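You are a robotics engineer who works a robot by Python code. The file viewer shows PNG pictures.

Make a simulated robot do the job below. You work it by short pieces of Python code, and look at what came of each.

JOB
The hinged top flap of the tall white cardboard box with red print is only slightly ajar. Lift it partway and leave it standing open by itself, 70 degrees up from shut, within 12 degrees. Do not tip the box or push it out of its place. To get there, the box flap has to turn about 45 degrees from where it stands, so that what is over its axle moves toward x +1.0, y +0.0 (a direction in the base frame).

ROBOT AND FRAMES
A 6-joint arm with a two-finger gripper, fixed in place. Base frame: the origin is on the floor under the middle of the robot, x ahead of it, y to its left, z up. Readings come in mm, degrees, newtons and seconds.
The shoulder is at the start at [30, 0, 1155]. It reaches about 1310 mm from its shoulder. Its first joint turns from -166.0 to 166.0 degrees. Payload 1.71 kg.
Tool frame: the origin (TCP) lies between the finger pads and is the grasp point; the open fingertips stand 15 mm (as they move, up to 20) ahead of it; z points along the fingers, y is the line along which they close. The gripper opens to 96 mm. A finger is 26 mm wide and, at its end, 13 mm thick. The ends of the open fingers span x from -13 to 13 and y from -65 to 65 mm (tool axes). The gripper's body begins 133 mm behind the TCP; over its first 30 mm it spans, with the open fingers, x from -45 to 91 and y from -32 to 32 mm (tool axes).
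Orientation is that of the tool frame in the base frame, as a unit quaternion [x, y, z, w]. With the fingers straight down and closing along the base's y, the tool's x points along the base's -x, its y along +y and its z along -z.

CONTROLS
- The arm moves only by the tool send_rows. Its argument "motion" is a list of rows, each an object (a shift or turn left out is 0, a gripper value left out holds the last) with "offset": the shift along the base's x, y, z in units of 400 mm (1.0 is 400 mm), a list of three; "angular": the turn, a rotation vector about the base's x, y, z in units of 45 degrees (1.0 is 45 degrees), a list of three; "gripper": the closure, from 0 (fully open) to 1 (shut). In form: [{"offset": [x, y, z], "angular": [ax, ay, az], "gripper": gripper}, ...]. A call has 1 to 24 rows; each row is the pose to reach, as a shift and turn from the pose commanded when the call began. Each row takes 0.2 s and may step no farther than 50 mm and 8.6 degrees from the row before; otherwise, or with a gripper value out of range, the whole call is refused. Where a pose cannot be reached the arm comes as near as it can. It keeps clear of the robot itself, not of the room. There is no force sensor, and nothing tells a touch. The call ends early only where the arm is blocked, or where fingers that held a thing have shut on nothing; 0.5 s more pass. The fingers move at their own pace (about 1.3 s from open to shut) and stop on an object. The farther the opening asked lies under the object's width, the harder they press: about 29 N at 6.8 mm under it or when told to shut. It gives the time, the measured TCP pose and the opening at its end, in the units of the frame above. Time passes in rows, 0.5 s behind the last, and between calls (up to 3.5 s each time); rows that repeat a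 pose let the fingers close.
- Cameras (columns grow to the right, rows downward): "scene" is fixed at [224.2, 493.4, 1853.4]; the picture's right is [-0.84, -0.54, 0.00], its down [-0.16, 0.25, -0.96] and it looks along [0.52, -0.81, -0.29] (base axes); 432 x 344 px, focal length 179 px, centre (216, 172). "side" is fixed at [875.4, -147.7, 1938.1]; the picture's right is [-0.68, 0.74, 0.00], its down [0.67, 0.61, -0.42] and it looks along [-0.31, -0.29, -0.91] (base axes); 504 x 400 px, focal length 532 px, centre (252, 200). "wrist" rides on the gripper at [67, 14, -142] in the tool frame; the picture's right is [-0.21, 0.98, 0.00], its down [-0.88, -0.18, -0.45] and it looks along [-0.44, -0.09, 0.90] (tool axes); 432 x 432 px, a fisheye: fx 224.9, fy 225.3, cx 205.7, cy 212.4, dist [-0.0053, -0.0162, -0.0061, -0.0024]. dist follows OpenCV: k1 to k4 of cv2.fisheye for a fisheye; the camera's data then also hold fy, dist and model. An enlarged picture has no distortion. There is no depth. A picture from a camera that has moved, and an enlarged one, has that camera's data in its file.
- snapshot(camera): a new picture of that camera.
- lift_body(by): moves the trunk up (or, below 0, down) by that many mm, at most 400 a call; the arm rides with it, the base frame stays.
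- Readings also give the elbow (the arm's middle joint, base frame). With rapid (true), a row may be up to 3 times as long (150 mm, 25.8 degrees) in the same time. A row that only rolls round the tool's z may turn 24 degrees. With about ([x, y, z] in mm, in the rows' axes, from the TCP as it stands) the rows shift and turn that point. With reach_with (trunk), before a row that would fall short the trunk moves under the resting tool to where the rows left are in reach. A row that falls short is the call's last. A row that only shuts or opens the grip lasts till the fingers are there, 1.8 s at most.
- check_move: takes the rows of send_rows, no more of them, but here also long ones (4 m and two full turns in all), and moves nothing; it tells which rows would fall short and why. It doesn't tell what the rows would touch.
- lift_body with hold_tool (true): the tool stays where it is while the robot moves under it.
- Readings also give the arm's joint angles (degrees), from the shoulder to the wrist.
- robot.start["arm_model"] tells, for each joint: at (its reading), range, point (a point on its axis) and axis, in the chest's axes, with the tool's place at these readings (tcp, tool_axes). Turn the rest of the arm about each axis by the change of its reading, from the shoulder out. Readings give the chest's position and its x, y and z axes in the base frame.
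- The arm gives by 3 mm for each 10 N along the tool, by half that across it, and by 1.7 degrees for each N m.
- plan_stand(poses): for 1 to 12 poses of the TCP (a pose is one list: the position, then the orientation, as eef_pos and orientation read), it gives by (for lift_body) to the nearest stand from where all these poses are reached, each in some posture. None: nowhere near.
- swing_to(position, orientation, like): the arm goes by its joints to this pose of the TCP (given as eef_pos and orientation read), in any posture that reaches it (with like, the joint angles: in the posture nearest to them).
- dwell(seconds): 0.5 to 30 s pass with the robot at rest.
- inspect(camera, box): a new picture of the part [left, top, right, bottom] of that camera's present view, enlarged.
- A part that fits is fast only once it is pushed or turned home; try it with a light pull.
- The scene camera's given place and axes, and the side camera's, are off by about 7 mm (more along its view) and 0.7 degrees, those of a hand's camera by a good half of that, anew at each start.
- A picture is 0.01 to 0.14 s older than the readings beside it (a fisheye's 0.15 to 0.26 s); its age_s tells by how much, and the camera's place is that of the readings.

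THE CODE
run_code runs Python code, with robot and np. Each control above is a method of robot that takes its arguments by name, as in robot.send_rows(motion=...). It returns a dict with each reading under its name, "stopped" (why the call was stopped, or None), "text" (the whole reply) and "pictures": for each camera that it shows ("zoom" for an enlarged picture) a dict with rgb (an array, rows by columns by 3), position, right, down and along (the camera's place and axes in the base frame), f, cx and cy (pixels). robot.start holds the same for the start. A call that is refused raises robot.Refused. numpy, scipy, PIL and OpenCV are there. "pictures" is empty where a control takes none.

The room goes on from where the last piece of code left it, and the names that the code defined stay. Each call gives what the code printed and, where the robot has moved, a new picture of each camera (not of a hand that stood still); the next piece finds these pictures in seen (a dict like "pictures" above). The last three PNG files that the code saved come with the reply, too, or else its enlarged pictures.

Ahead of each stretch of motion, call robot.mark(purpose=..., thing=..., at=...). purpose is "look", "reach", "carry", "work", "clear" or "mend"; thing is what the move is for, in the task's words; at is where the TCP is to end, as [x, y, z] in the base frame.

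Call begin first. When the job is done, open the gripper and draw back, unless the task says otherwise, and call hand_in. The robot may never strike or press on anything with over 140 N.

Request:
begin()

```text
The code runs in /workdir/runs/start0.
t: 0.0
eef_pos: [585.5, -465.5, 1459.0]
orientation: [0.0, 1.0, -0.001, -0.001]
opening: 96.1
joint angles: [41.4, 17.8, 0.0, 78.9, 0.5, 89.3, -41.4]
elbow: [144.0, -101.3, 1627.5]
trunk travel left (down, up): [-322.0, 68.0]
chest position: [17.9, -0.2, 1153.9]
chest axes: [[0.9999, 0.0, -0.0157], [0.0, 1.0, 0.0], [0.0157, 0.0, 0.9999]]
at 0 s; pictures: scene, wrist, side
```

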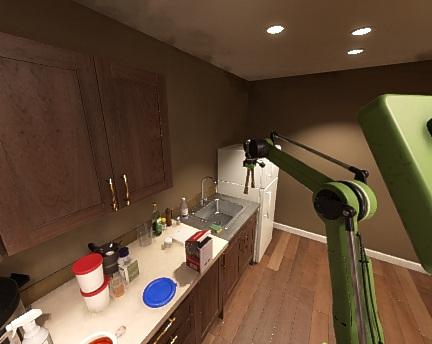

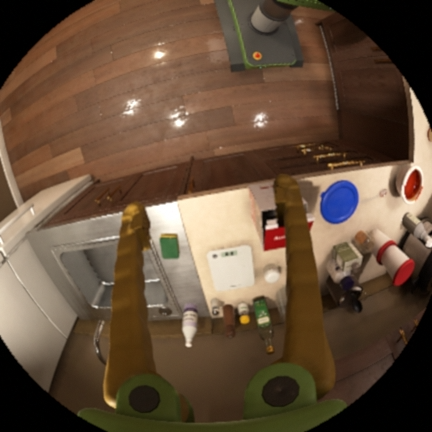

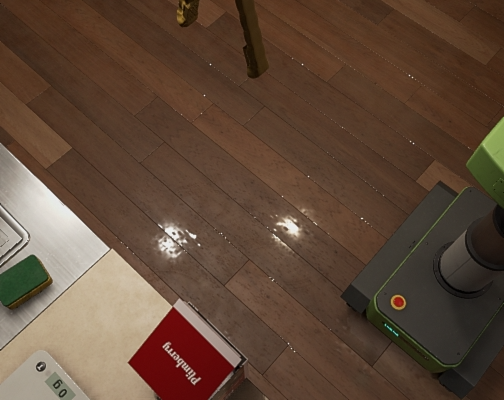

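```python
print({k:v for k,v in robot.start.items() if k not in ('pictures',)})
for k,v in robot.start['pictures'].items():
    print(k,{a:b for a,b in v.items() if a!='rgb'})
z1=robot.inspect(camera='scene',box=[170,215,230,285])
z2=robot.inspect(camera='side',box=[115,280,265,400])
z3=robot.inspect(camera='wrist',box=[230,170,330,270])
for z in (z1,z2,z3):
    print({a:(b if a!='rgb' else b.shape) for a,b in z['pictures']['zoom'].items()})
```

```text
{'stopped': None, 'text': 't: 0.0\neef_pos: [585.5, -465.5, 1459.0]\norientation: [0.0, 1.0, -0.001, -0.001]\nopening: 96.1\njoint angles: [41.4, 17.8, 0.0, 78.9, 0.5, 89.3, -41.4]\nelbow: [144.0, -101.3, 1627.5]\ntrunk travel left (down, up): [-322.0, 68.0]\nchest position: [17.9, -0.2, 1153.9]\nchest axes: [[0.9999, 0.0, -0.0157], [0.0, 1.0, 0.0], [0.0157, 0.0, 0.9999]]', 't': 0.0, 'eef_pos': [585.5, -465.5, 1459.0], 'orientation': [0.0, 1.0, -0.001, -0.001], 'opening': 96.1, 'joint angles': [41.4, 17.8, 0.0, 78.9, 0.5, 89.3, -41.4], 'elbow': [144.0, -101.3, 1627.5], 'trunk travel left (down, up)': [-322.0, 68.0], 'chest position': [17.9, -0.2, 1153.9], 'chest axes': [[0.9999, 0.0, -0.0157], [0.0, 1.0, 0.0], [0.0157, 0.0, 0.9999]], 'arm_model': {'at': [41.38, 17.76, 0.0, 78.85, 0.51, 89.33, -41.37], 'range': [[-164.0, 164.0], [-52.0, 84.0], [0.0, 0.0], [28.0, 167.0], [-164.0, 164.0], [-115.0, 115.0], [-172.0, 172.0]], 'point': [[14.7, 0.0, -177.4], [11.9, 0.1, 0.6], [43.9, -30.1, 143.7], [118.7, -100.6, 477.7], [456.5, -399.4, 572.2], [531.5, -465.6, 573.4], [533.5, -465.6, 508.4]], 'axis': [[0.0157, 0.0, -0.9999], [0.0, 0.0, 0.0], [0.0, 0.0, 0.0], [0.0, 0.0, 0.0], [0.7503, -0.661, 0.0118], [0.6608, 0.7503, 0.0193], [0.0303, -0.001, -0.9995]], 'slides': [False, False, False, False, False, False, False], 'tcp': [539.1,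 -465.8, 321.5], 'tool_axes': [[-0.9995, 0.0002, -0.0303], [0.0002, 1.0, -0.001], [0.0303, -0.001, -0.9995]]}}
scene {'position': array([ 224.2,  493.4, 1853.4]), 'right': array([-0.8425, -0.5387,  0.    ]), 'down': array([-0.1577,  0.2466, -0.9562]), 'along': array([ 0.5151, -0.8056, -0.2927]), 'f': 179.0, 'cx': 216.0, 'cy': 172.0, 'age_s': 0.111}
wrist {'position': array([ 516.7, -450.8, 1601. ]), 'right': array([ 0.2061,  0.9785, -0.0013]), 'down': array([ 0.8769, -0.184 ,  0.4441]), 'along': array([ 0.4343, -0.0927, -0.896 ]), 'f': 224.9, 'cx': 205.7, 'cy': 212.4, 'fy': 225.3, 'dist': array([-0.0053, -0.0162, -0.0061, -0.0024]), 'model': 'fisheye', 'age_s': 0.234}
side {'position': array([ 875.4, -147.7, 1938.1]), 'right': array([-0.6754,  0.7374,  0.    ]), 'down': array([ 0.6684,  0.6122, -0.4226]), 'along': array([-0.3116, -0.2854, -0.9063]), 'f': 531.8, 'cx': 252.0, 'cy': 200.0, 'age_s': 0.097}
{'position': array([ 224.2,  493.4, 1853.4]), 'right': array([-0.8425, -0.5387,  0.    ]), 'down': array([-0.1577,  0.2466, -0.9562]), 'along': array([ 0.5151, -0.8056, -0.2927]), 'f': 879.6, 'cx': 294.6, 'cy': -211.3, 'age_s': 0.111, 'rgb': (344, 432, 3)}
{'position': array([ 875.4, -147.7, 1938.1]), 'right': array([-0.6754,  0.7374,  0.    ]), 'down': array([ 0.6684,  0.6122, -0.4226]), 'along': array([-0.3116, -0.2854, -0.9063]), 'f': 1772.8, 'cx': 458.7, 'cy': -266.7, 'age_s': 0.097, 'rgb': (400, 504, 3)}
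{'position': array([ 516.7, -450.8, 1601. ]), 'right': array([ 0.2061,  0.9785, -0.0013]), 'down': array([ 0.8769, -0.184 ,  0.4441]), 'along': array([ 0.4343, -0.0927, -0.896 ]), 'f': 817.6, 'cx': -88.8, 'cy': 182.7, 'age_s': 0.234, 'rgb': (432, 432, 3)}
at 0 s; pictures: 002_zoom.png, 003_zoom.png, 004_zoom.png
```

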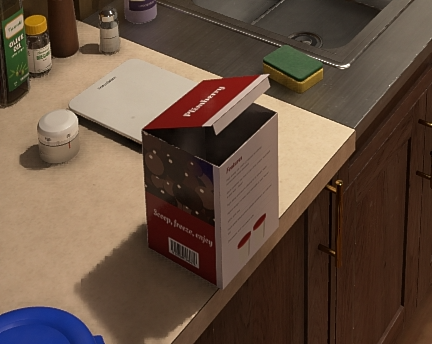

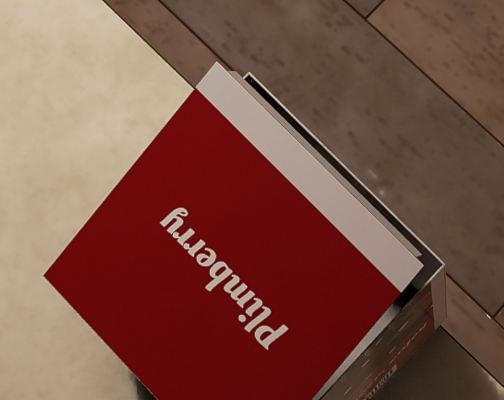

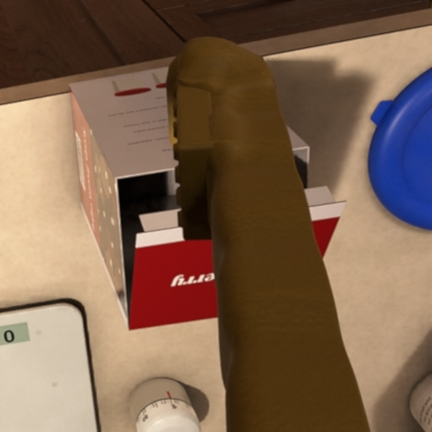

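```python
from PIL import Image
def big(p,name,s=2):
    im=Image.fromarray(p['rgb']); im=im.resize((im.width*s,im.height*s),Image.LANCZOS); im.save(name)
A=robot.inspect(camera='scene',box=[180,226,220,258])['pictures']['zoom']
B=robot.inspect(camera='side',box=[120,290,255,400])['pictures']['zoom']
C=robot.inspect(camera='wrist',box=[245,180,320,255])['pictures']['zoom']
big(A,'A.png');big(B,'B.png');big(C,'C.png')
```

```text
at 0 s; pictures: A.png, B.png, C.png
```

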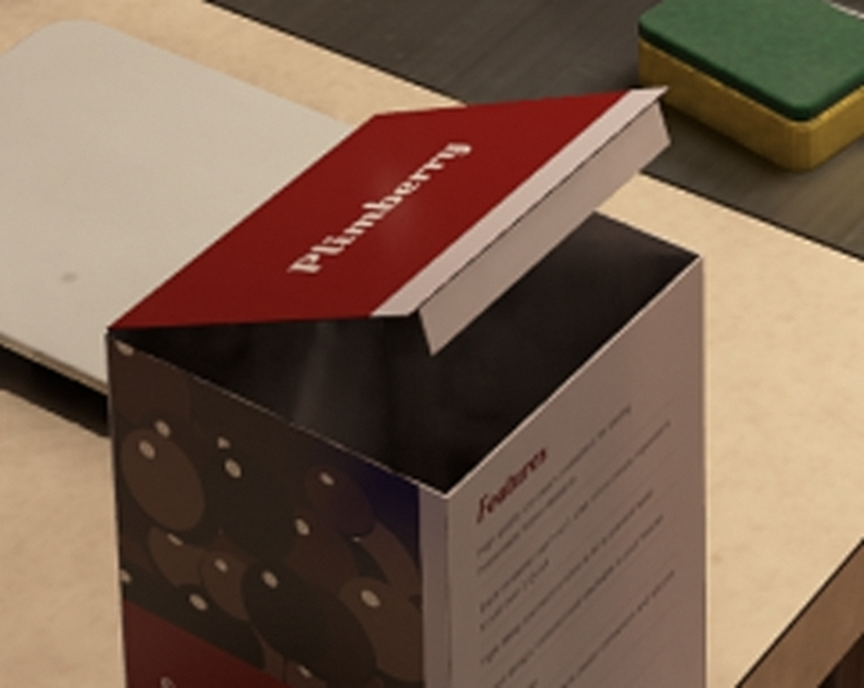

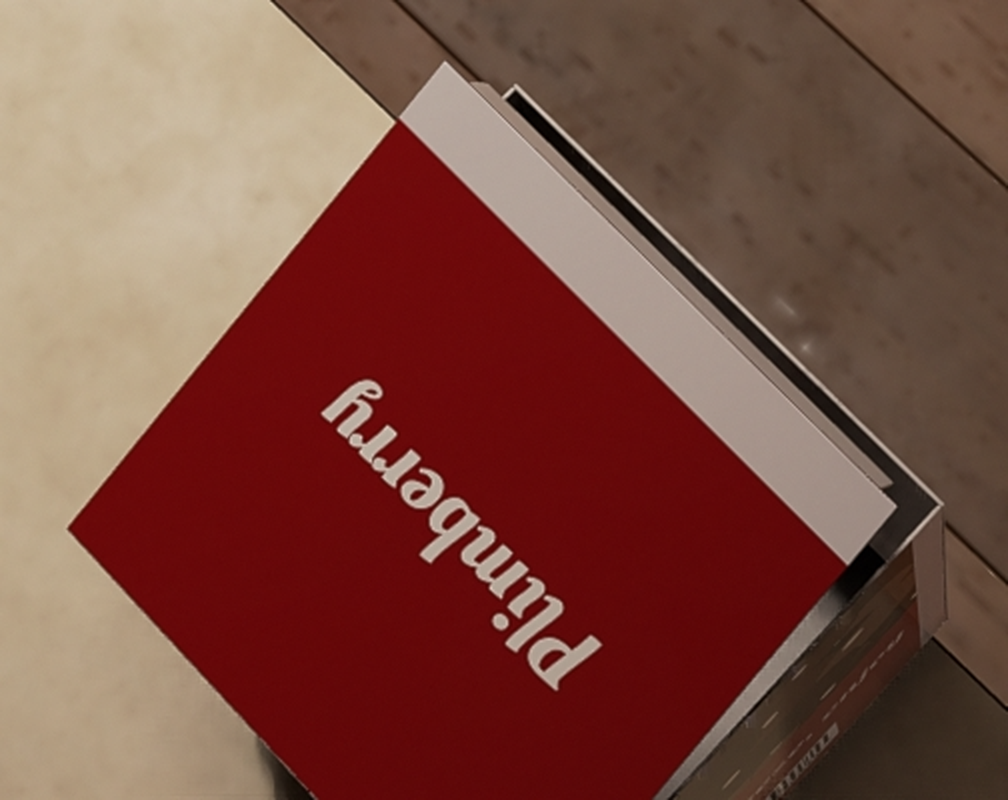

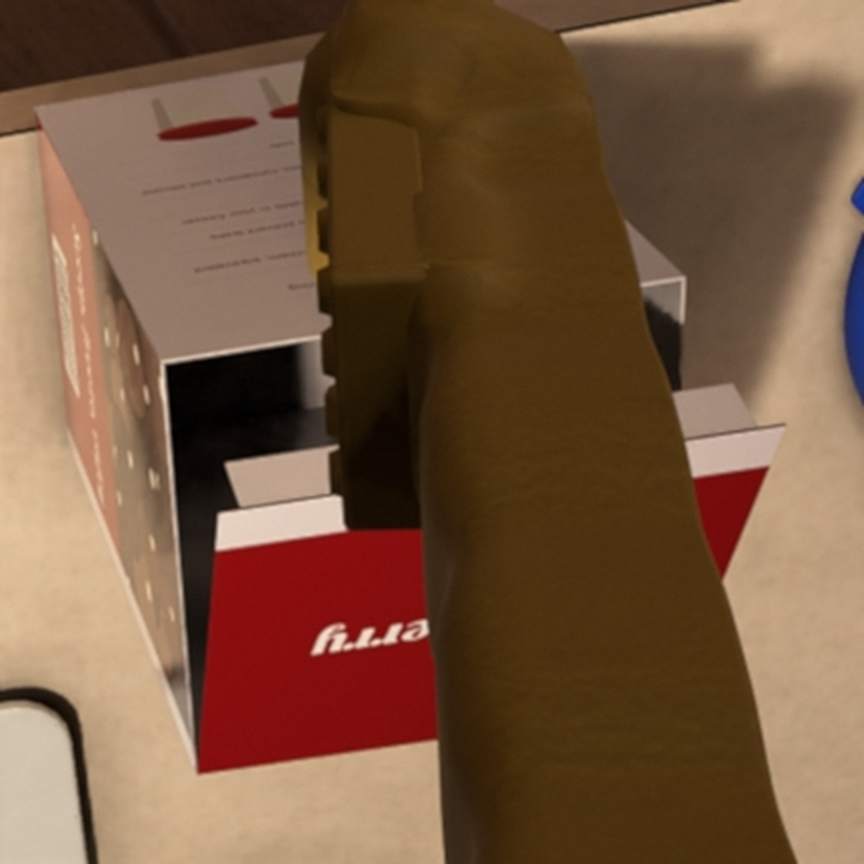

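```python
def ray(p,u,v,s=2):
    u=(u+0.5)/s-0.5; v=(v+0.5)/s-0.5
    d=p['along']+p['right']*(u-p['cx'])/p['f']+p['down']*(v-p['cy'])/p['f']
    return np.array(p['position'],float),d/np.linalg.norm(d)
def tri(rs):
    M=np.zeros((3,3));b=np.zeros(3)
    for o,d in rs:
        P=np.eye(3)-np.outer(d,d);M+=P;b+=P@o
    x=np.linalg.solve(M,b)
    return x,[round(float(np.linalg.norm(np.cross(x-o,d))),1) for o,d in rs]
def proj(p,X,s=2):
    d=np.array(X)-p['position'];z=d@p['along']
    return np.array([(p['cx']+p['f']*(d@p['right'])/z+0.5)*s-0.5,(p['cy']+p['f']*(d@p['down'])/z+0.5)*s-0.5])
obs={
'hinge_-y':[(A,374,114),(B,68,528),(C,198,773)],
'tip_-y':[(A,668,87),(B,445,61),(C,218,513)],
'tip_+y':[(A,414,314),(B,897,506),(C,785,424)],
'red_-y':[(A,629,91),(B,398,120),(C,215,551)],
'red_+y':[(A,371,316),(B,847,566),(C,768,466)],
'front_-y':[(A,702,257),(B,515,85),(C,163,361)],
'front_+y':[(A,446,497),(B,943,504),(C,685,277)],
'lip_-y':[(A,670,143),(C,224,462)],
'lip_+y':[(A,432,356),(C,732,383),(B,893,485)],
}
P={}
for k,o in obs.items():
    x,e=tri([ray(*a) for a in o]);P[k]=x;print(k,x.round(1),e)
Z=z1['pictures']['zoom']
print('bottom +y',tri([ray(Z,221,288,1),ray(B,946,620)]))
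print('bottom -y',tri([ray(Z,279,236,1),ray(C,36,108)]))
```

```text
hinge_-y [ 924.2 -365.3 1079.6] [8.4, 9.6, 4.3]
tip_-y [ 804.3 -363.  1136.5] [8.3, 9.4, 3.5]
tip_+y [ 805.1 -231.9 1138.3] [6.5, 7.9, 4.6]
red_-y [ 819.2 -363.2 1129.3] [8.4, 9.5, 3.7]
red_+y [ 820.2 -232.1 1131.3] [6.9, 8.3, 4.7]
front_-y [ 791.7 -362.7 1079.3] [8.2, 9.8, 3.3]
front_+y [ 793.2 -230.7 1081.6] [7.0, 8.6, 3.9]
lip_-y [ 807.3 -355.5 1113.6] [0.9, 0.9]
lip_+y [ 801.7 -236.7 1122.3] [7.1, 4.2, 8.6]
bottom +y (array([ 793.7702974 , -231.54288523,  885.86604628]), [7.9, 7.9])
bottom -y (array([ 799.43666622, -359.45442272,  863.33597221]), [3.1, 3.1])
at 0 s; pictures: none, as the robot has not moved
```

```python
from scipy.optimize import least_squares
from scipy.spatial.transform import Rotation as R
def model(g,th):
    hx,hy,hz,yaw,L,W,lr,ln,lw,red,D=g
    Rz=R.from_euler('z',yaw,degrees=True).as_matrix();H=np.array([hx,hy,hz]);t=np.radians(th)
    e=np.array([-np.cos(t),0,np.sin(t)]);n=np.array([np.sin(t),0,np.cos(t)]);Y=np.array([0,1.,0])
    o={}
    for s,nm in((-1,'-y'),(1,'+y')):
        o['hinge_'+nm]=s*W/2*Y;o['tip_'+nm]=s*W/2*Y+L*e;o['red_'+nm]=s*W/2*Y+red*e
        o['front_'+nm]=s*W/2*Y+np.array([-D,0,-1.]);o['lip_'+nm]=s*lw/2*Y+lr*e-ln*n
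    return {k:H+Rz@v for k,v in o.items()}
def adj(p,c):
    M=np.array([p['right'],p['down'],p['along']]).T
    M2=M@R.from_rotvec(np.radians(c[3:])).as_matrix()
    q=dict(p);q['position']=p['position']+M@c[:3];q['right'],q['down'],q['along']=M2.T
    return q
A['cam']=0;B['cam']=1;C['cam']=2
sig=np.array([[5,5,8,.5,.5,.5],[5,5,8,.5,.5,.5],[2.5,2.5,4,.3,.3,.3]])
def res(x):
    m=model(x[:11],x[11]);cs=x[12:].reshape(3,6);r=[]
    for k,o in obs.items():
        for p,u,v in o:
            r+=list((proj(adj(p,cs[p['cam']]),m[k])-[u,v])/2.)
    return np.r_[r,(cs/sig).ravel()]
x0=np.r_[924,-298,1080,0,133,131,131,18,120,116,133,25,np.zeros(18)]
s=least_squares(res,x0);sd=np.sqrt(np.diag(np.linalg.inv(s.jac.T@s.jac)))
print(s.x[:12].round(1),sd[:12].round(1),s.x[12:].reshape(3,6).round(2),s.cost)
for k,v in model(s.x[:11],s.x[11]).items():print(k,v.round(1))
F1=robot.inspect(camera='scene',box=[225,135,285,200])['pictures']['zoom'];big(F1,'F1.png')
F2=robot.inspect(camera='side',box=[165,0,285,95])['pictures']['zoom'];big(F2,'F2.png')
p0=np.array(robot.start['eef_pos'])
print(robot.check_move(motion=[{'offset':list((np.array(p)-p0)/400),'angular':[0,-60/45,0]} for p in ([740,-297,1135],[795,-297,1105],[860,-297,1190])])['text'])
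```

```text
[ 9.1730e+02 -3.0280e+02  1.0942e+03 -9.0000e-01  1.2990e+02  1.2920e+02
  1.2660e+02  1.5800e+01  1.1880e+02  1.1370e+02  1.2980e+02  2.5000e+01] [4.7 3.  6.  0.2 1.3 1.  1.3 0.4 1.  1.2 1.1 0.2] [[-2.33 -3.4  -0.35  0.56  0.62 -0.2 ]
 [-0.85  0.72  4.48 -0.05  0.05 -0.06]
 [-0.11 -0.81 -0.02 -0.08 -0.12 -0.46]] 9.630699588912258
hinge_-y [ 916.3 -367.4 1094.2]
tip_-y [ 798.7 -365.6 1149.2]
red_-y [ 813.3 -365.8 1142.3]
front_-y [ 786.6 -365.4 1093.2]
lip_-y [ 795.  -360.3 1133.5]
hinge_+y [ 918.3 -238.2 1094.2]
tip_+y [ 800.7 -236.4 1149.2]
red_+y [ 815.3 -236.6 1142.3]
front_+y [ 788.5 -236.2 1093.2]
lip_+y [ 796.8 -241.6 1133.5]
every row is in reach
at 0 s; pictures: scene, wrist, side, F1.png, F2.png
```

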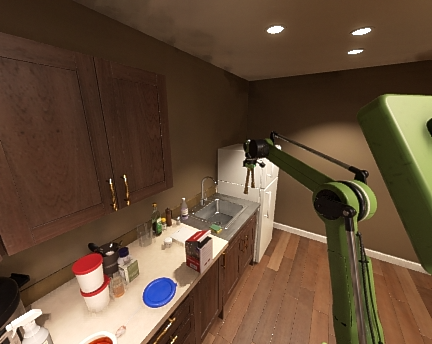

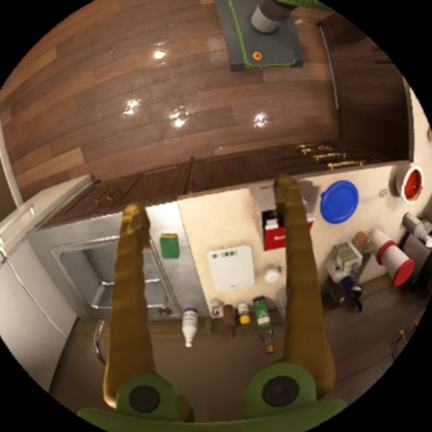

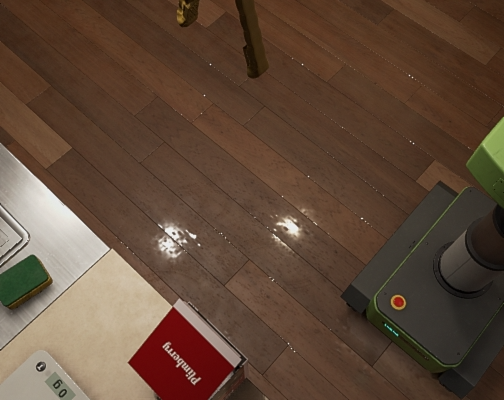

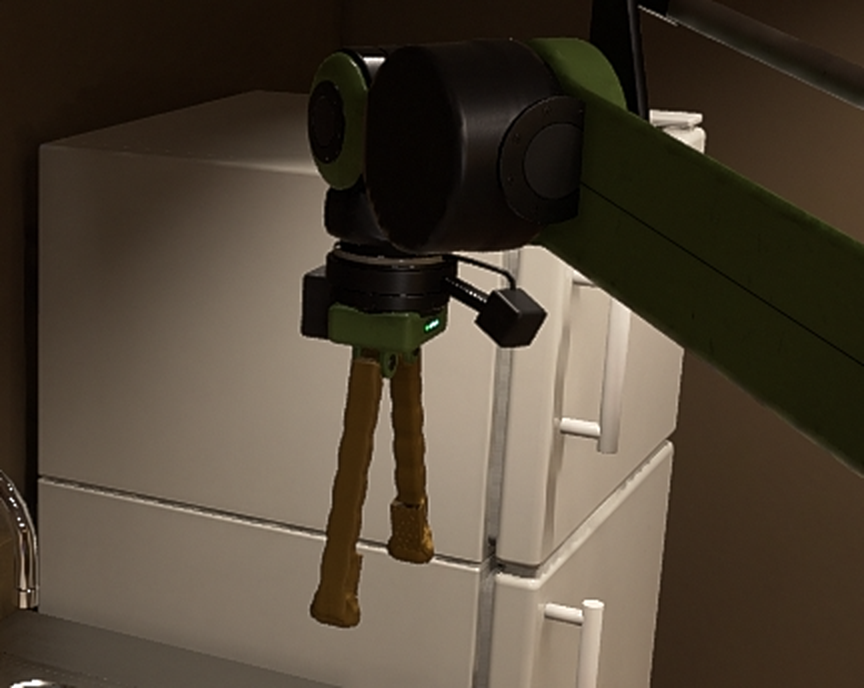

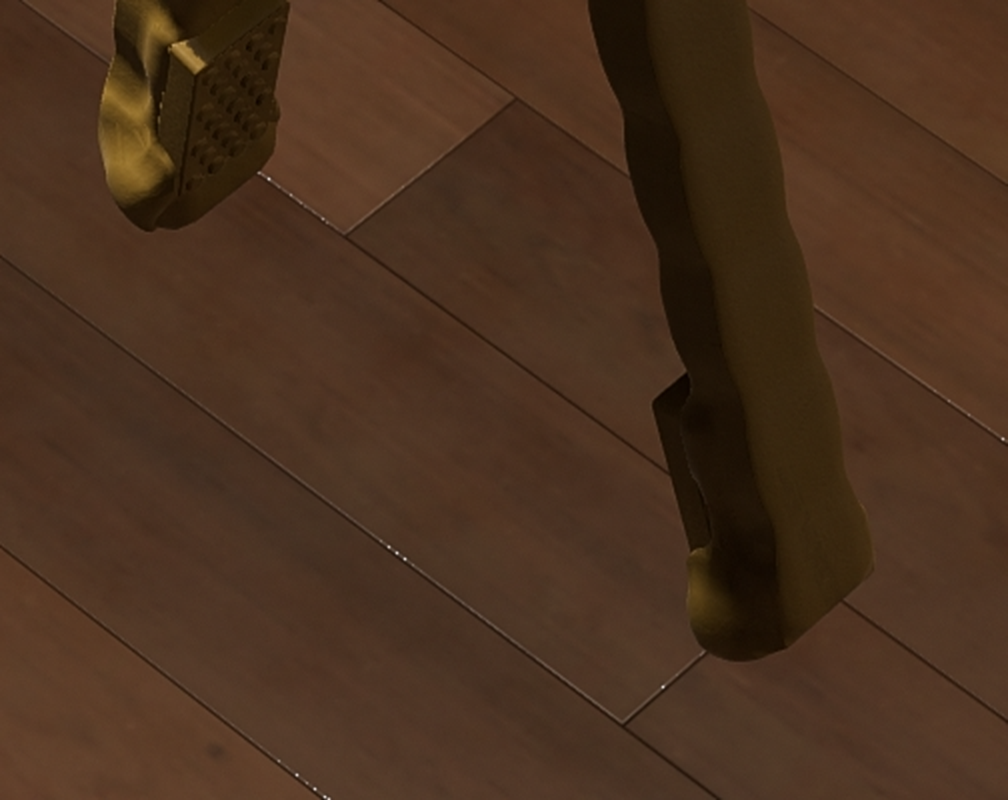

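```python
np.set_printoptions(suppress=True)
cmd={'p':np.array(robot.start['eef_pos'],float),'R':R.from_quat(robot.start['orientation'])}
def toolR(tilt): # fingers toward +x, tilt degrees below level
    return R.from_euler('y',-(90-tilt),degrees=True)*R.from_quat([0,1,0,0])
def rows(poses):
    return [{'offset':[float(a) for a in (np.array(p)-cmd['p'])/400],'angular':[float(a) for a in np.degrees((r*cmd['R'].inv()).as_rotvec())/45],'gripper':float(g)} for p,r,g in poses]
def go(poses):
    o=robot.send_rows(motion=rows(poses));print(o['text'])
    cmd['p']=np.array(poses[-1][0],float);cmd['R']=poses[-1][1];return o
def sm(t): return 3*t*t-2*t**3
pre=np.array([735,-301,1141.]);Rp=toolR(25)
rv=(Rp*cmd['R'].inv()).as_rotvec();N=14
poses=[(cmd['p']+(pre-cmd['p'])*sm(i/N),R.from_rotvec(rv*sm(i/N))*cmd['R'],min(1,i/9)) for i in range(1,N+1)]
ck=robot.check_move(motion=rows(poses))['text'];print(ck)
if 'every row' in ck:
    robot.mark(purpose='reach',thing='top flap of the box',at=[float(a) for a in pre])
    o=go(poses)
```

```text
every row is in reach
t: 4.0
eef_pos: [731.7, -302.5, 1140.7]
orientation: [0.002, 0.844, 0.001, 0.536]
opening: 0.0
joint angles: [33.5, 19.7, 0.0, 143.2, 50.8, 40.5, -57.9]
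elbow: [169.2, -93.9, 1623.9]
joints allow a turn about the tool's z of: [230.0, -110.0]
trunk travel left (down, up): [-322.0, 68.0]
chest position: [18.0, -0.2, 1153.9]
chest axes: [[0.9999, 0.0, -0.0158], [0.0, 1.0, 0.0001], [0.0158, -0.0001, 0.9999]]
at 4 s; pictures: scene, wrist, side
```

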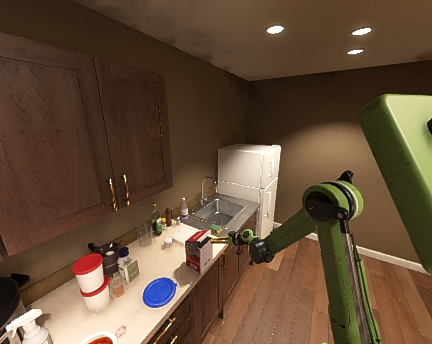

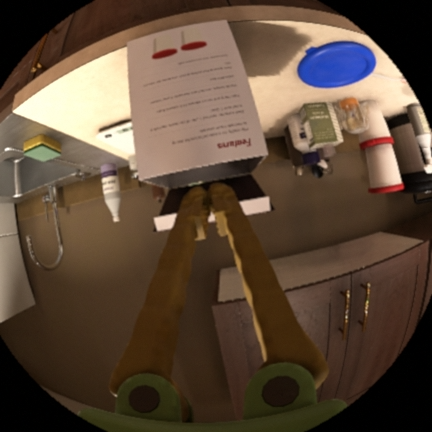

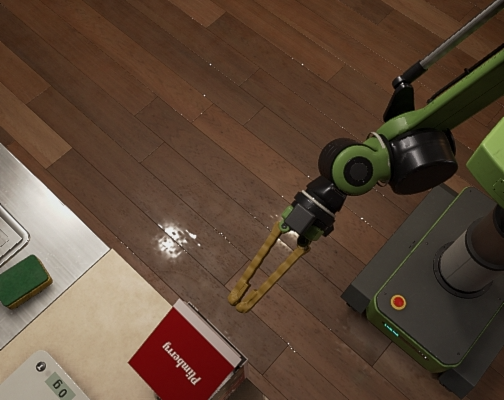

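```python
r=robot.inspect(camera='wrist',box=[125,115,285,275]);D=r['pictures']['zoom'];print(r['text']);print({a:b for a,b in D.items() if a!='rgb'})
E=robot.inspect(camera='scene',box=[180,220,240,268])['pictures']['zoom']
G=robot.inspect(camera='side',box=[160,270,290,375])['pictures']['zoom']
big(D,'D.png');big(E,'E.png');big(G,'G.png')
for k,v in model(s.x[:11],s.x[11]).items():print(k,proj(D,v).round())
```

```text
2.40 times; it has an f, cx and cy of its own
{'position': array([ 574.3, -285.1, 1140.9]), 'right': array([0.0884, 0.9774, 0.1919]), 'down': array([-0.0326, -0.1897,  0.9813]), 'along': array([ 0.9956, -0.093 ,  0.0151]), 'f': 540.0, 'cx': 217.9, 'cy': 266.4, 'age_s': 0.227}
hinge_-y [252. 405.]
tip_-y [169. 609.]
red_-y [183. 573.]
front_-y [ 95. 343.]
lip_-y [172. 532.]
hinge_+y [652. 322.]
tip_+y [775. 492.]
red_+y [753. 462.]
front_+y [735. 206.]
lip_+y [738. 420.]
at 4 s; pictures: D.png, E.png, G.png
```

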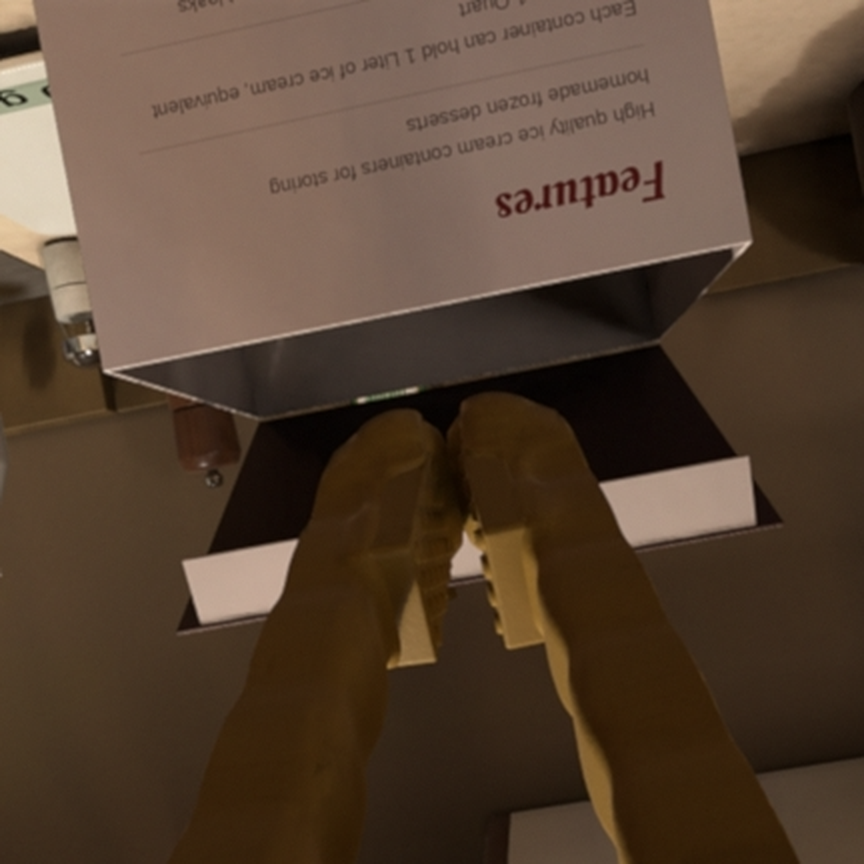

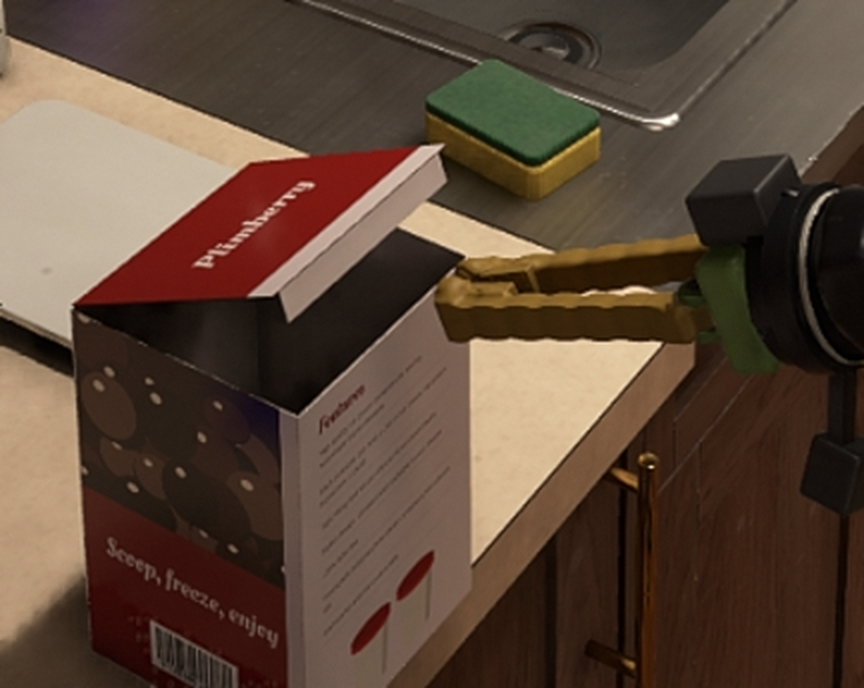

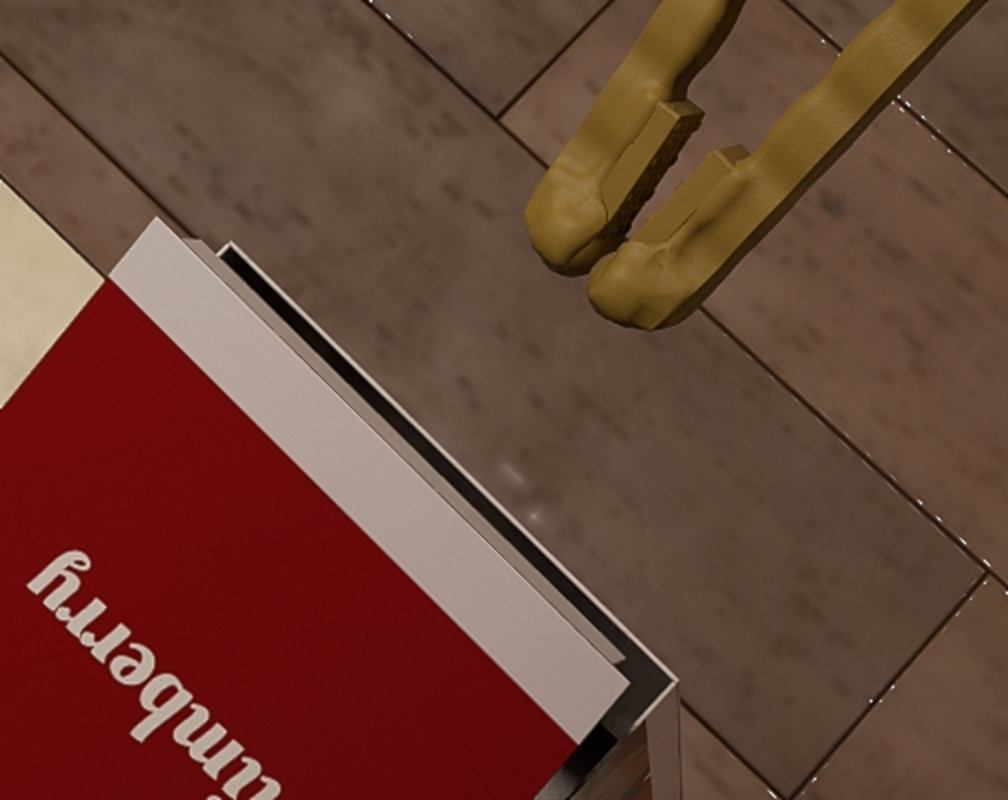

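```python
D['cam']=2;E['cam']=0;G['cam']=1
for k,uv in {'hinge_-y':(260,421),'hinge_+y':(661,344),'tip_-y':(176,634),'tip_+y':(784,524),'lip_-y':(182,560),'lip_+y':(749,456),'front_-y':(102,371),'front_+y':(752,241)}.items():
    obs[k].append((D,*uv))
sn=robot.snapshot(camera='wrist');print(sn['text'],sn['pictures']['wrist']['position'])
pt=np.array(o['eef_pos']);Rt=R.from_quat(o['orientation'])
for nm,p,loc in (('D',D,[13,0,12]),('E',E,[0,0,16]),('G',G,[0,0,16])):
    print(nm,proj(p,pt+Rt.apply(loc)).round())
s=least_squares(res,s.x);sd=np.sqrt(np.diag(np.linalg.inv(s.jac.T@s.jac)))
print(s.x[:12].round(1),sd[:12].round(1),s.x[12:].reshape(3,6).round(2),s.cost)
for k,v in model(s.x[:11],s.x[11]).items():print(k,v.round(1))
cs=s.x[12:].reshape(3,6)
from PIL import ImageDraw
for nm,p in (('D',D),('E',E),('G',G)):
    q=adj(p,cs[p['cam']]);im=Image.open(nm+'.png');d=ImageDraw.Draw(im)
    for zz,c in ((0,'cyan'),(19,'lime')):
        d.line([tuple(proj(q,pt+Rt.apply([a,b,zz]))) for a,b in((-13,-13),(-13,13),(13,13),(13,-13),(-13,-13))],fill=c)
    im.save(nm+'o.png')
```

```text
Traceback (most recent call last):
  File "code7", line 4, in <module>
    obs[k].append((D,*uv))
    ~~~^^^
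KeyError: 'hinge_+y'
at 4 s; pictures: none, as the robot has not moved
```

```python
for k,uv in {'hinge_+y':(661,344),'tip_-y':(176,634),'tip_+y':(784,524),'lip_-y':(182,560),'lip_+y':(749,456),'front_-y':(102,371),'front_+y':(752,241)}.items():
    obs.setdefault(k,[]).append((D,*uv))
obs['hinge_+y'].append((A,107,327))
sn=robot.snapshot(camera='wrist');print(sn['text'],sn['pictures']['wrist']['position'])
pt=np.array(o['eef_pos']);Rt=R.from_quat(o['orientation'])
s=least_squares(res,s.x);sd=np.sqrt(np.diag(np.linalg.inv(s.jac.T@s.jac)))
print(s.x[:12].round(1),sd[:12].round(1),s.x[12:].reshape(3,6).round(2),s.cost)
for k,v in model(s.x[:11],s.x[11]).items():print(k,v.round(1))
cs=s.x[12:].reshape(3,6)
from PIL import ImageDraw
for nm,p in (('D',D),('E',E),('G',G)):
    q=adj(p,cs[p['cam']]);im=Image.open(nm+'.png');d=ImageDraw.Draw(im)
    for zz,c in ((0,'cyan'),(19,'lime')):
        d.line([tuple(proj(q,pt+Rt.apply([a,b,zz]))) for a,b in((-13,-13),(-13,13),(13,13),(13,-13),(-13,-13))],fill=c)
    im.save(nm+'o.png')
```

```text
taken [ 574.3 -285.1 1140.9]
[ 912.4 -301.1 1099.3   -0.7  128.6  128.6  125.7   15.4  117.9  112.6
  129.    24.9] [1.2 2.4 1.7 0.1 0.7 0.5 0.7 0.3 0.6 0.6 0.6 0.1] [[-0.8  -4.21  1.45  0.59  0.58 -0.41]
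 [ 0.54  0.6   4.6   0.15  0.15 -0.23]
 [-0.3  -2.25 -1.97 -0.1   0.09 -0.58]] 13.817893814300787
hinge_-y [ 911.5 -365.3 1099.3]
tip_-y [ 794.9 -363.8 1153.5]
red_-y [ 809.4 -364.  1146.8]
front_-y [ 782.5 -363.7 1098.3]
lip_-y [ 791.1 -358.4 1138.3]
hinge_+y [ 913.2 -236.8 1099.3]
tip_+y [ 796.5 -235.3 1153.5]
red_+y [ 811.1 -235.5 1146.8]
front_+y [ 784.2 -235.1 1098.3]
lip_+y [ 792.6 -240.6 1138.3]
at 4 s; pictures: Do.png, Eo.png, Go.png
```

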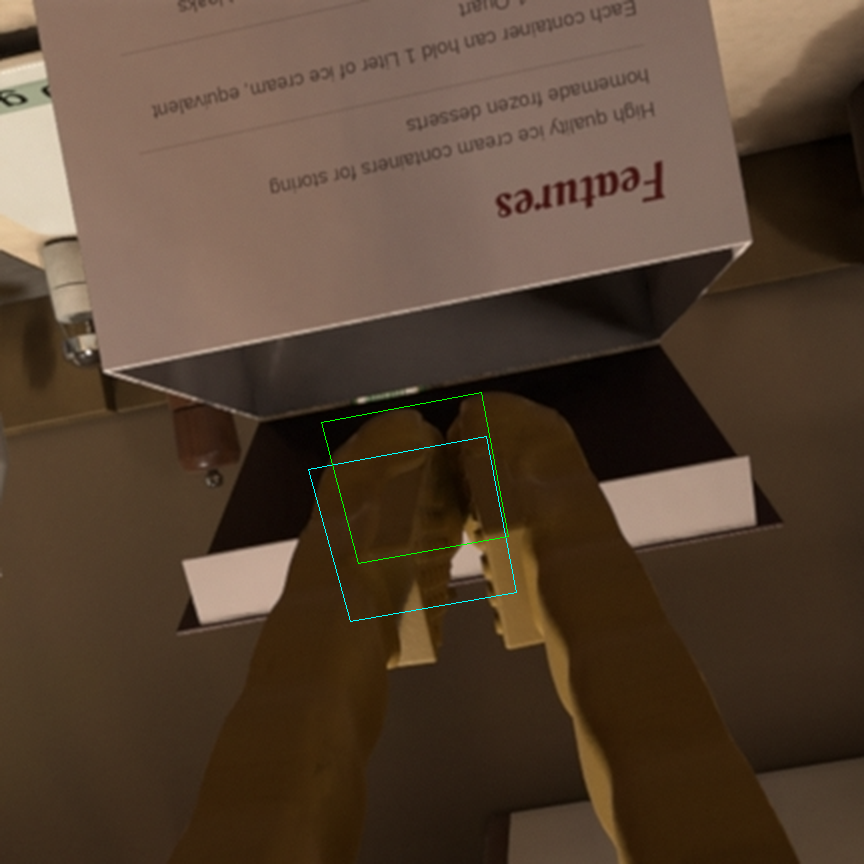

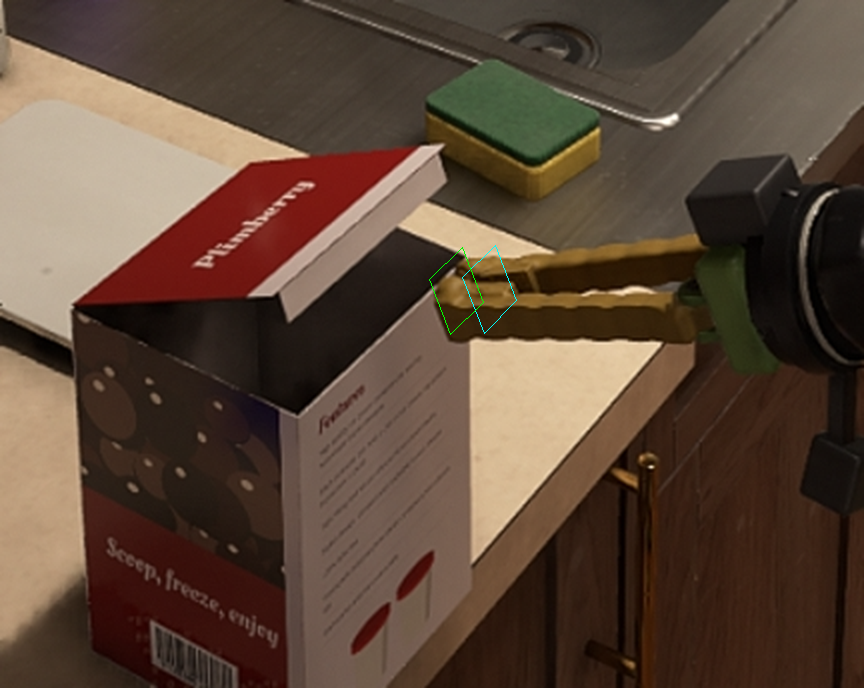

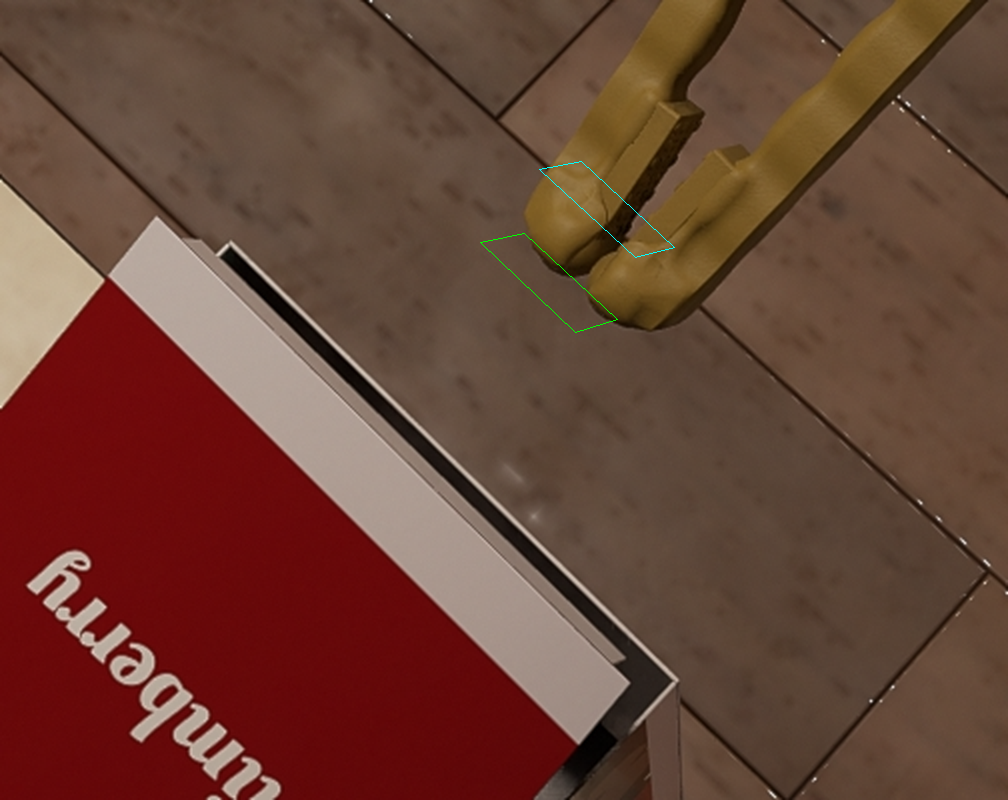

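```python
g=s.x[:11].copy();H=g[:3]
cmd['p']=np.array(o['eef_pos'],float)
Y0=-304.
def tcp(th,tilt,gap=0,zc=4):
    m=model(g,th);lip=(m['lip_-y']+m['lip_+y'])/2
    p=lip-toolR(tilt).apply([-13-gap,0,zc]);p[1]=Y0;return p
tg=tcp(24.9,25,6);print(tg)
robot.mark(purpose='reach',thing='top flap of the box',at=[float(a) for a in tg])
N=5
o=go([(cmd['p']+(tg-cmd['p'])*sm(i/N),toolR(25),1) for i in range(1,N+1)])
D2=robot.inspect(camera='wrist',box=[105,100,305,300])['pictures']['zoom']
E2=robot.inspect(camera='scene',box=[180,220,240,268])['pictures']['zoom']
G2=robot.inspect(camera='side',box=[120,280,270,400])['pictures']['zoom']
big(D2,'D2.png');big(E2,'E2.png');big(G2,'G2.png')
```

```text
[ 780.21991875 -304.         1122.67463642]
t: 5.4
eef_pos: [781.8, -302.5, 1123.2]
orientation: [0.002, 0.844, 0.001, 0.536]
opening: 0.0
joint angles: [31.0, 25.0, 0.0, 143.1, 48.9, 38.6, -55.4]
elbow: [212.7, -108.4, 1605.8]
joints allow a turn about the tool's z of: [220.0, -110.0]
trunk travel left (down, up): [-322.0, 68.0]
chest position: [17.9, -0.1, 1154.0]
chest axes: [[0.9999, 0.0, -0.0157], [0.0, 1.0, 0.0], [0.0157, 0.0, 0.9999]]
at 5 s; pictures: scene, wrist, side, D2.png, E2.png, G2.png
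```

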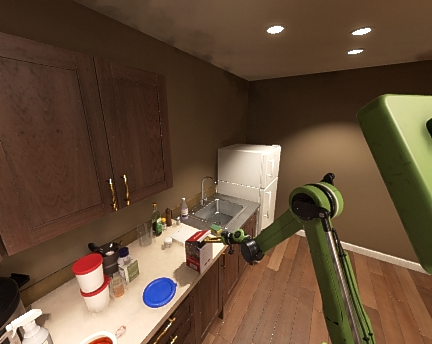

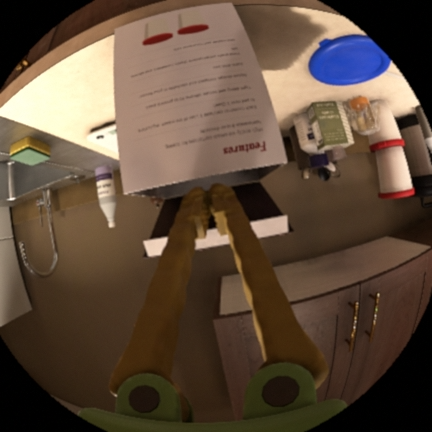

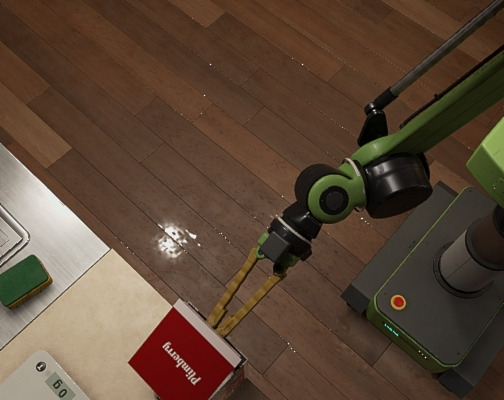

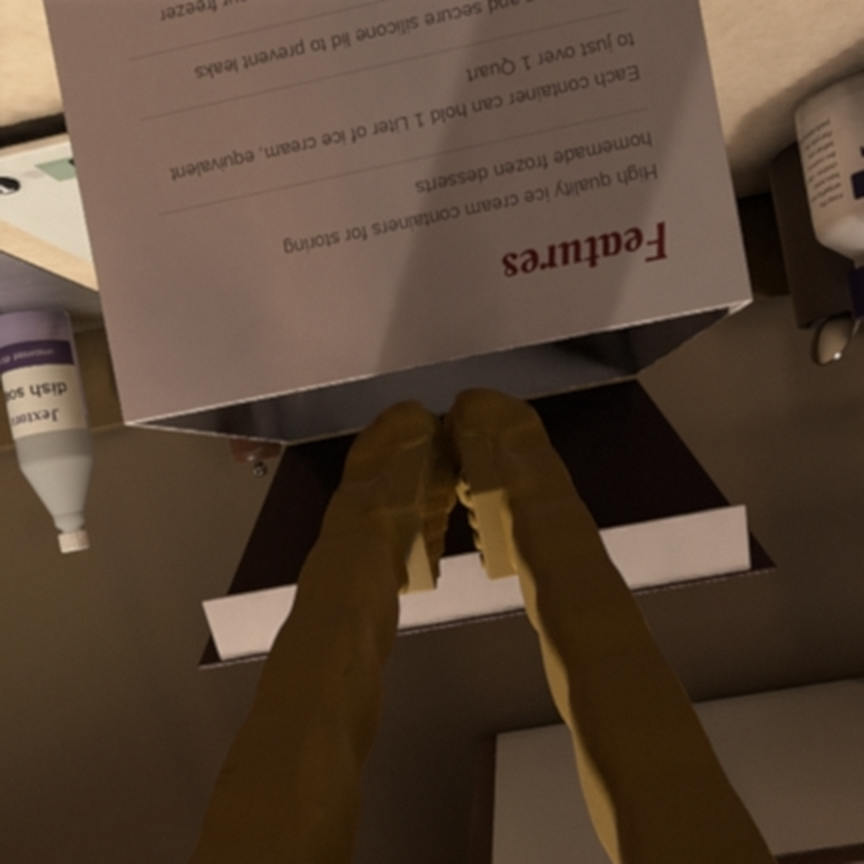

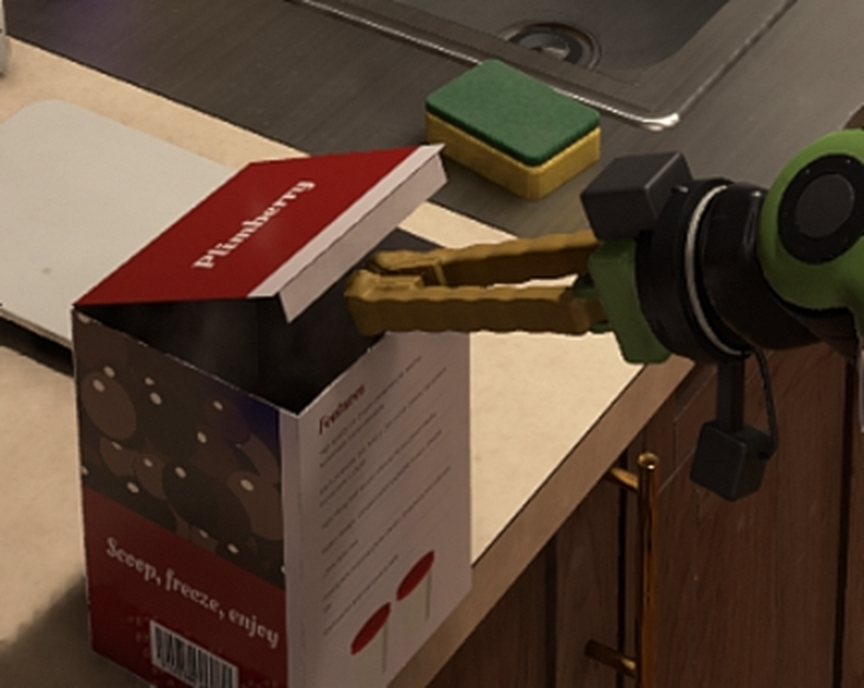

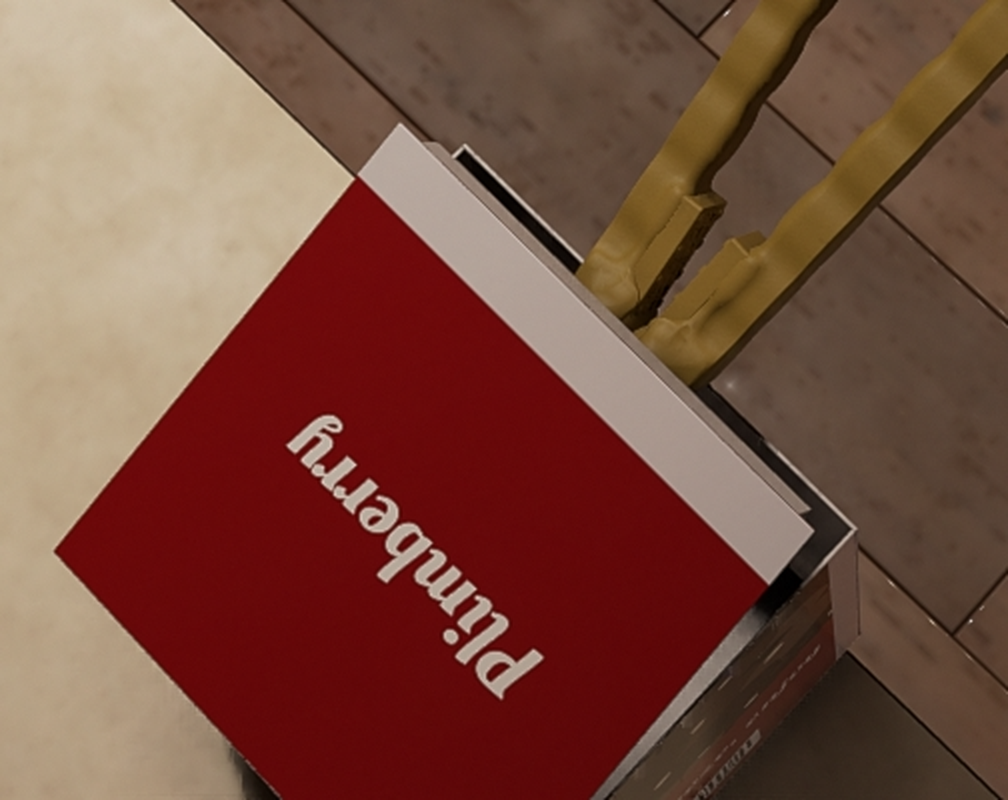

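```python
N=16;poses=[]
for i in range(1,N+1):
    u=sm(i/N);th=22.2+(72-22.2)*u;tilt=25+27*u
    poses.append((tcp(th,tilt,0,4-2*min(1,i/3)),toolR(tilt),1))
ck=robot.check_move(motion=rows(poses))['text'];print(ck,poses[0][0],poses[-1][0])
if 'every row' in ck:
    robot.mark(purpose='work',thing='top flap of the box',at=[float(a) for a in poses[-1][0]])
    o=go(poses)
def views(ths):
    out=[]
    for nm,cam,ci,box in (('D3','wrist',2,[105,70,305,290]),('E3','scene',0,[172,212,232,272]),('G3','side',1,[100,280,260,400])):
        p=robot.inspect(camera=cam,box=box)['pictures']['zoom'];p['cam']=ci;big(p,nm+'.png');out.append(p)
        q=adj(p,cs[ci]);im=Image.open(nm+'.png');d=ImageDraw.Draw(im)
        for th,c in zip(ths,('lime','cyan','yellow')):
            for k,v in model(g,th).items():
                u,w=proj(q,v);d.ellipse([u-3,w-3,u+3,w+3],outline=c)
        im.save(nm+'.png')
    return out
D3,E3,G3=views([70])
```

```text
every row is in reach [ 781.93549838 -304.         1123.34802295] [ 847.37321339 -304.         1207.61434269]
t: 8.8
eef_pos: [848.1, -302.3, 1208.9]
orientation: [0.0, 0.945, 0.001, 0.328]
opening: 0.0
joint angles: [25.3, 22.8, 0.0, 115.5, 19.2, 55.3, -31.3]
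elbow: [206.6, -85.6, 1614.3]
joints allow a turn about the tool's z of: [200.0, -140.0]
trunk travel left (down, up): [-322.0, 68.0]
chest position: [18.0, -0.2, 1153.9]
chest axes: [[0.9999, 0.0, -0.0158], [0.0, 1.0, 0.0001], [0.0158, -0.0001, 0.9999]]
at 9 s; pictures: scene, wrist, side, D3.png, E3.png, G3.png
```

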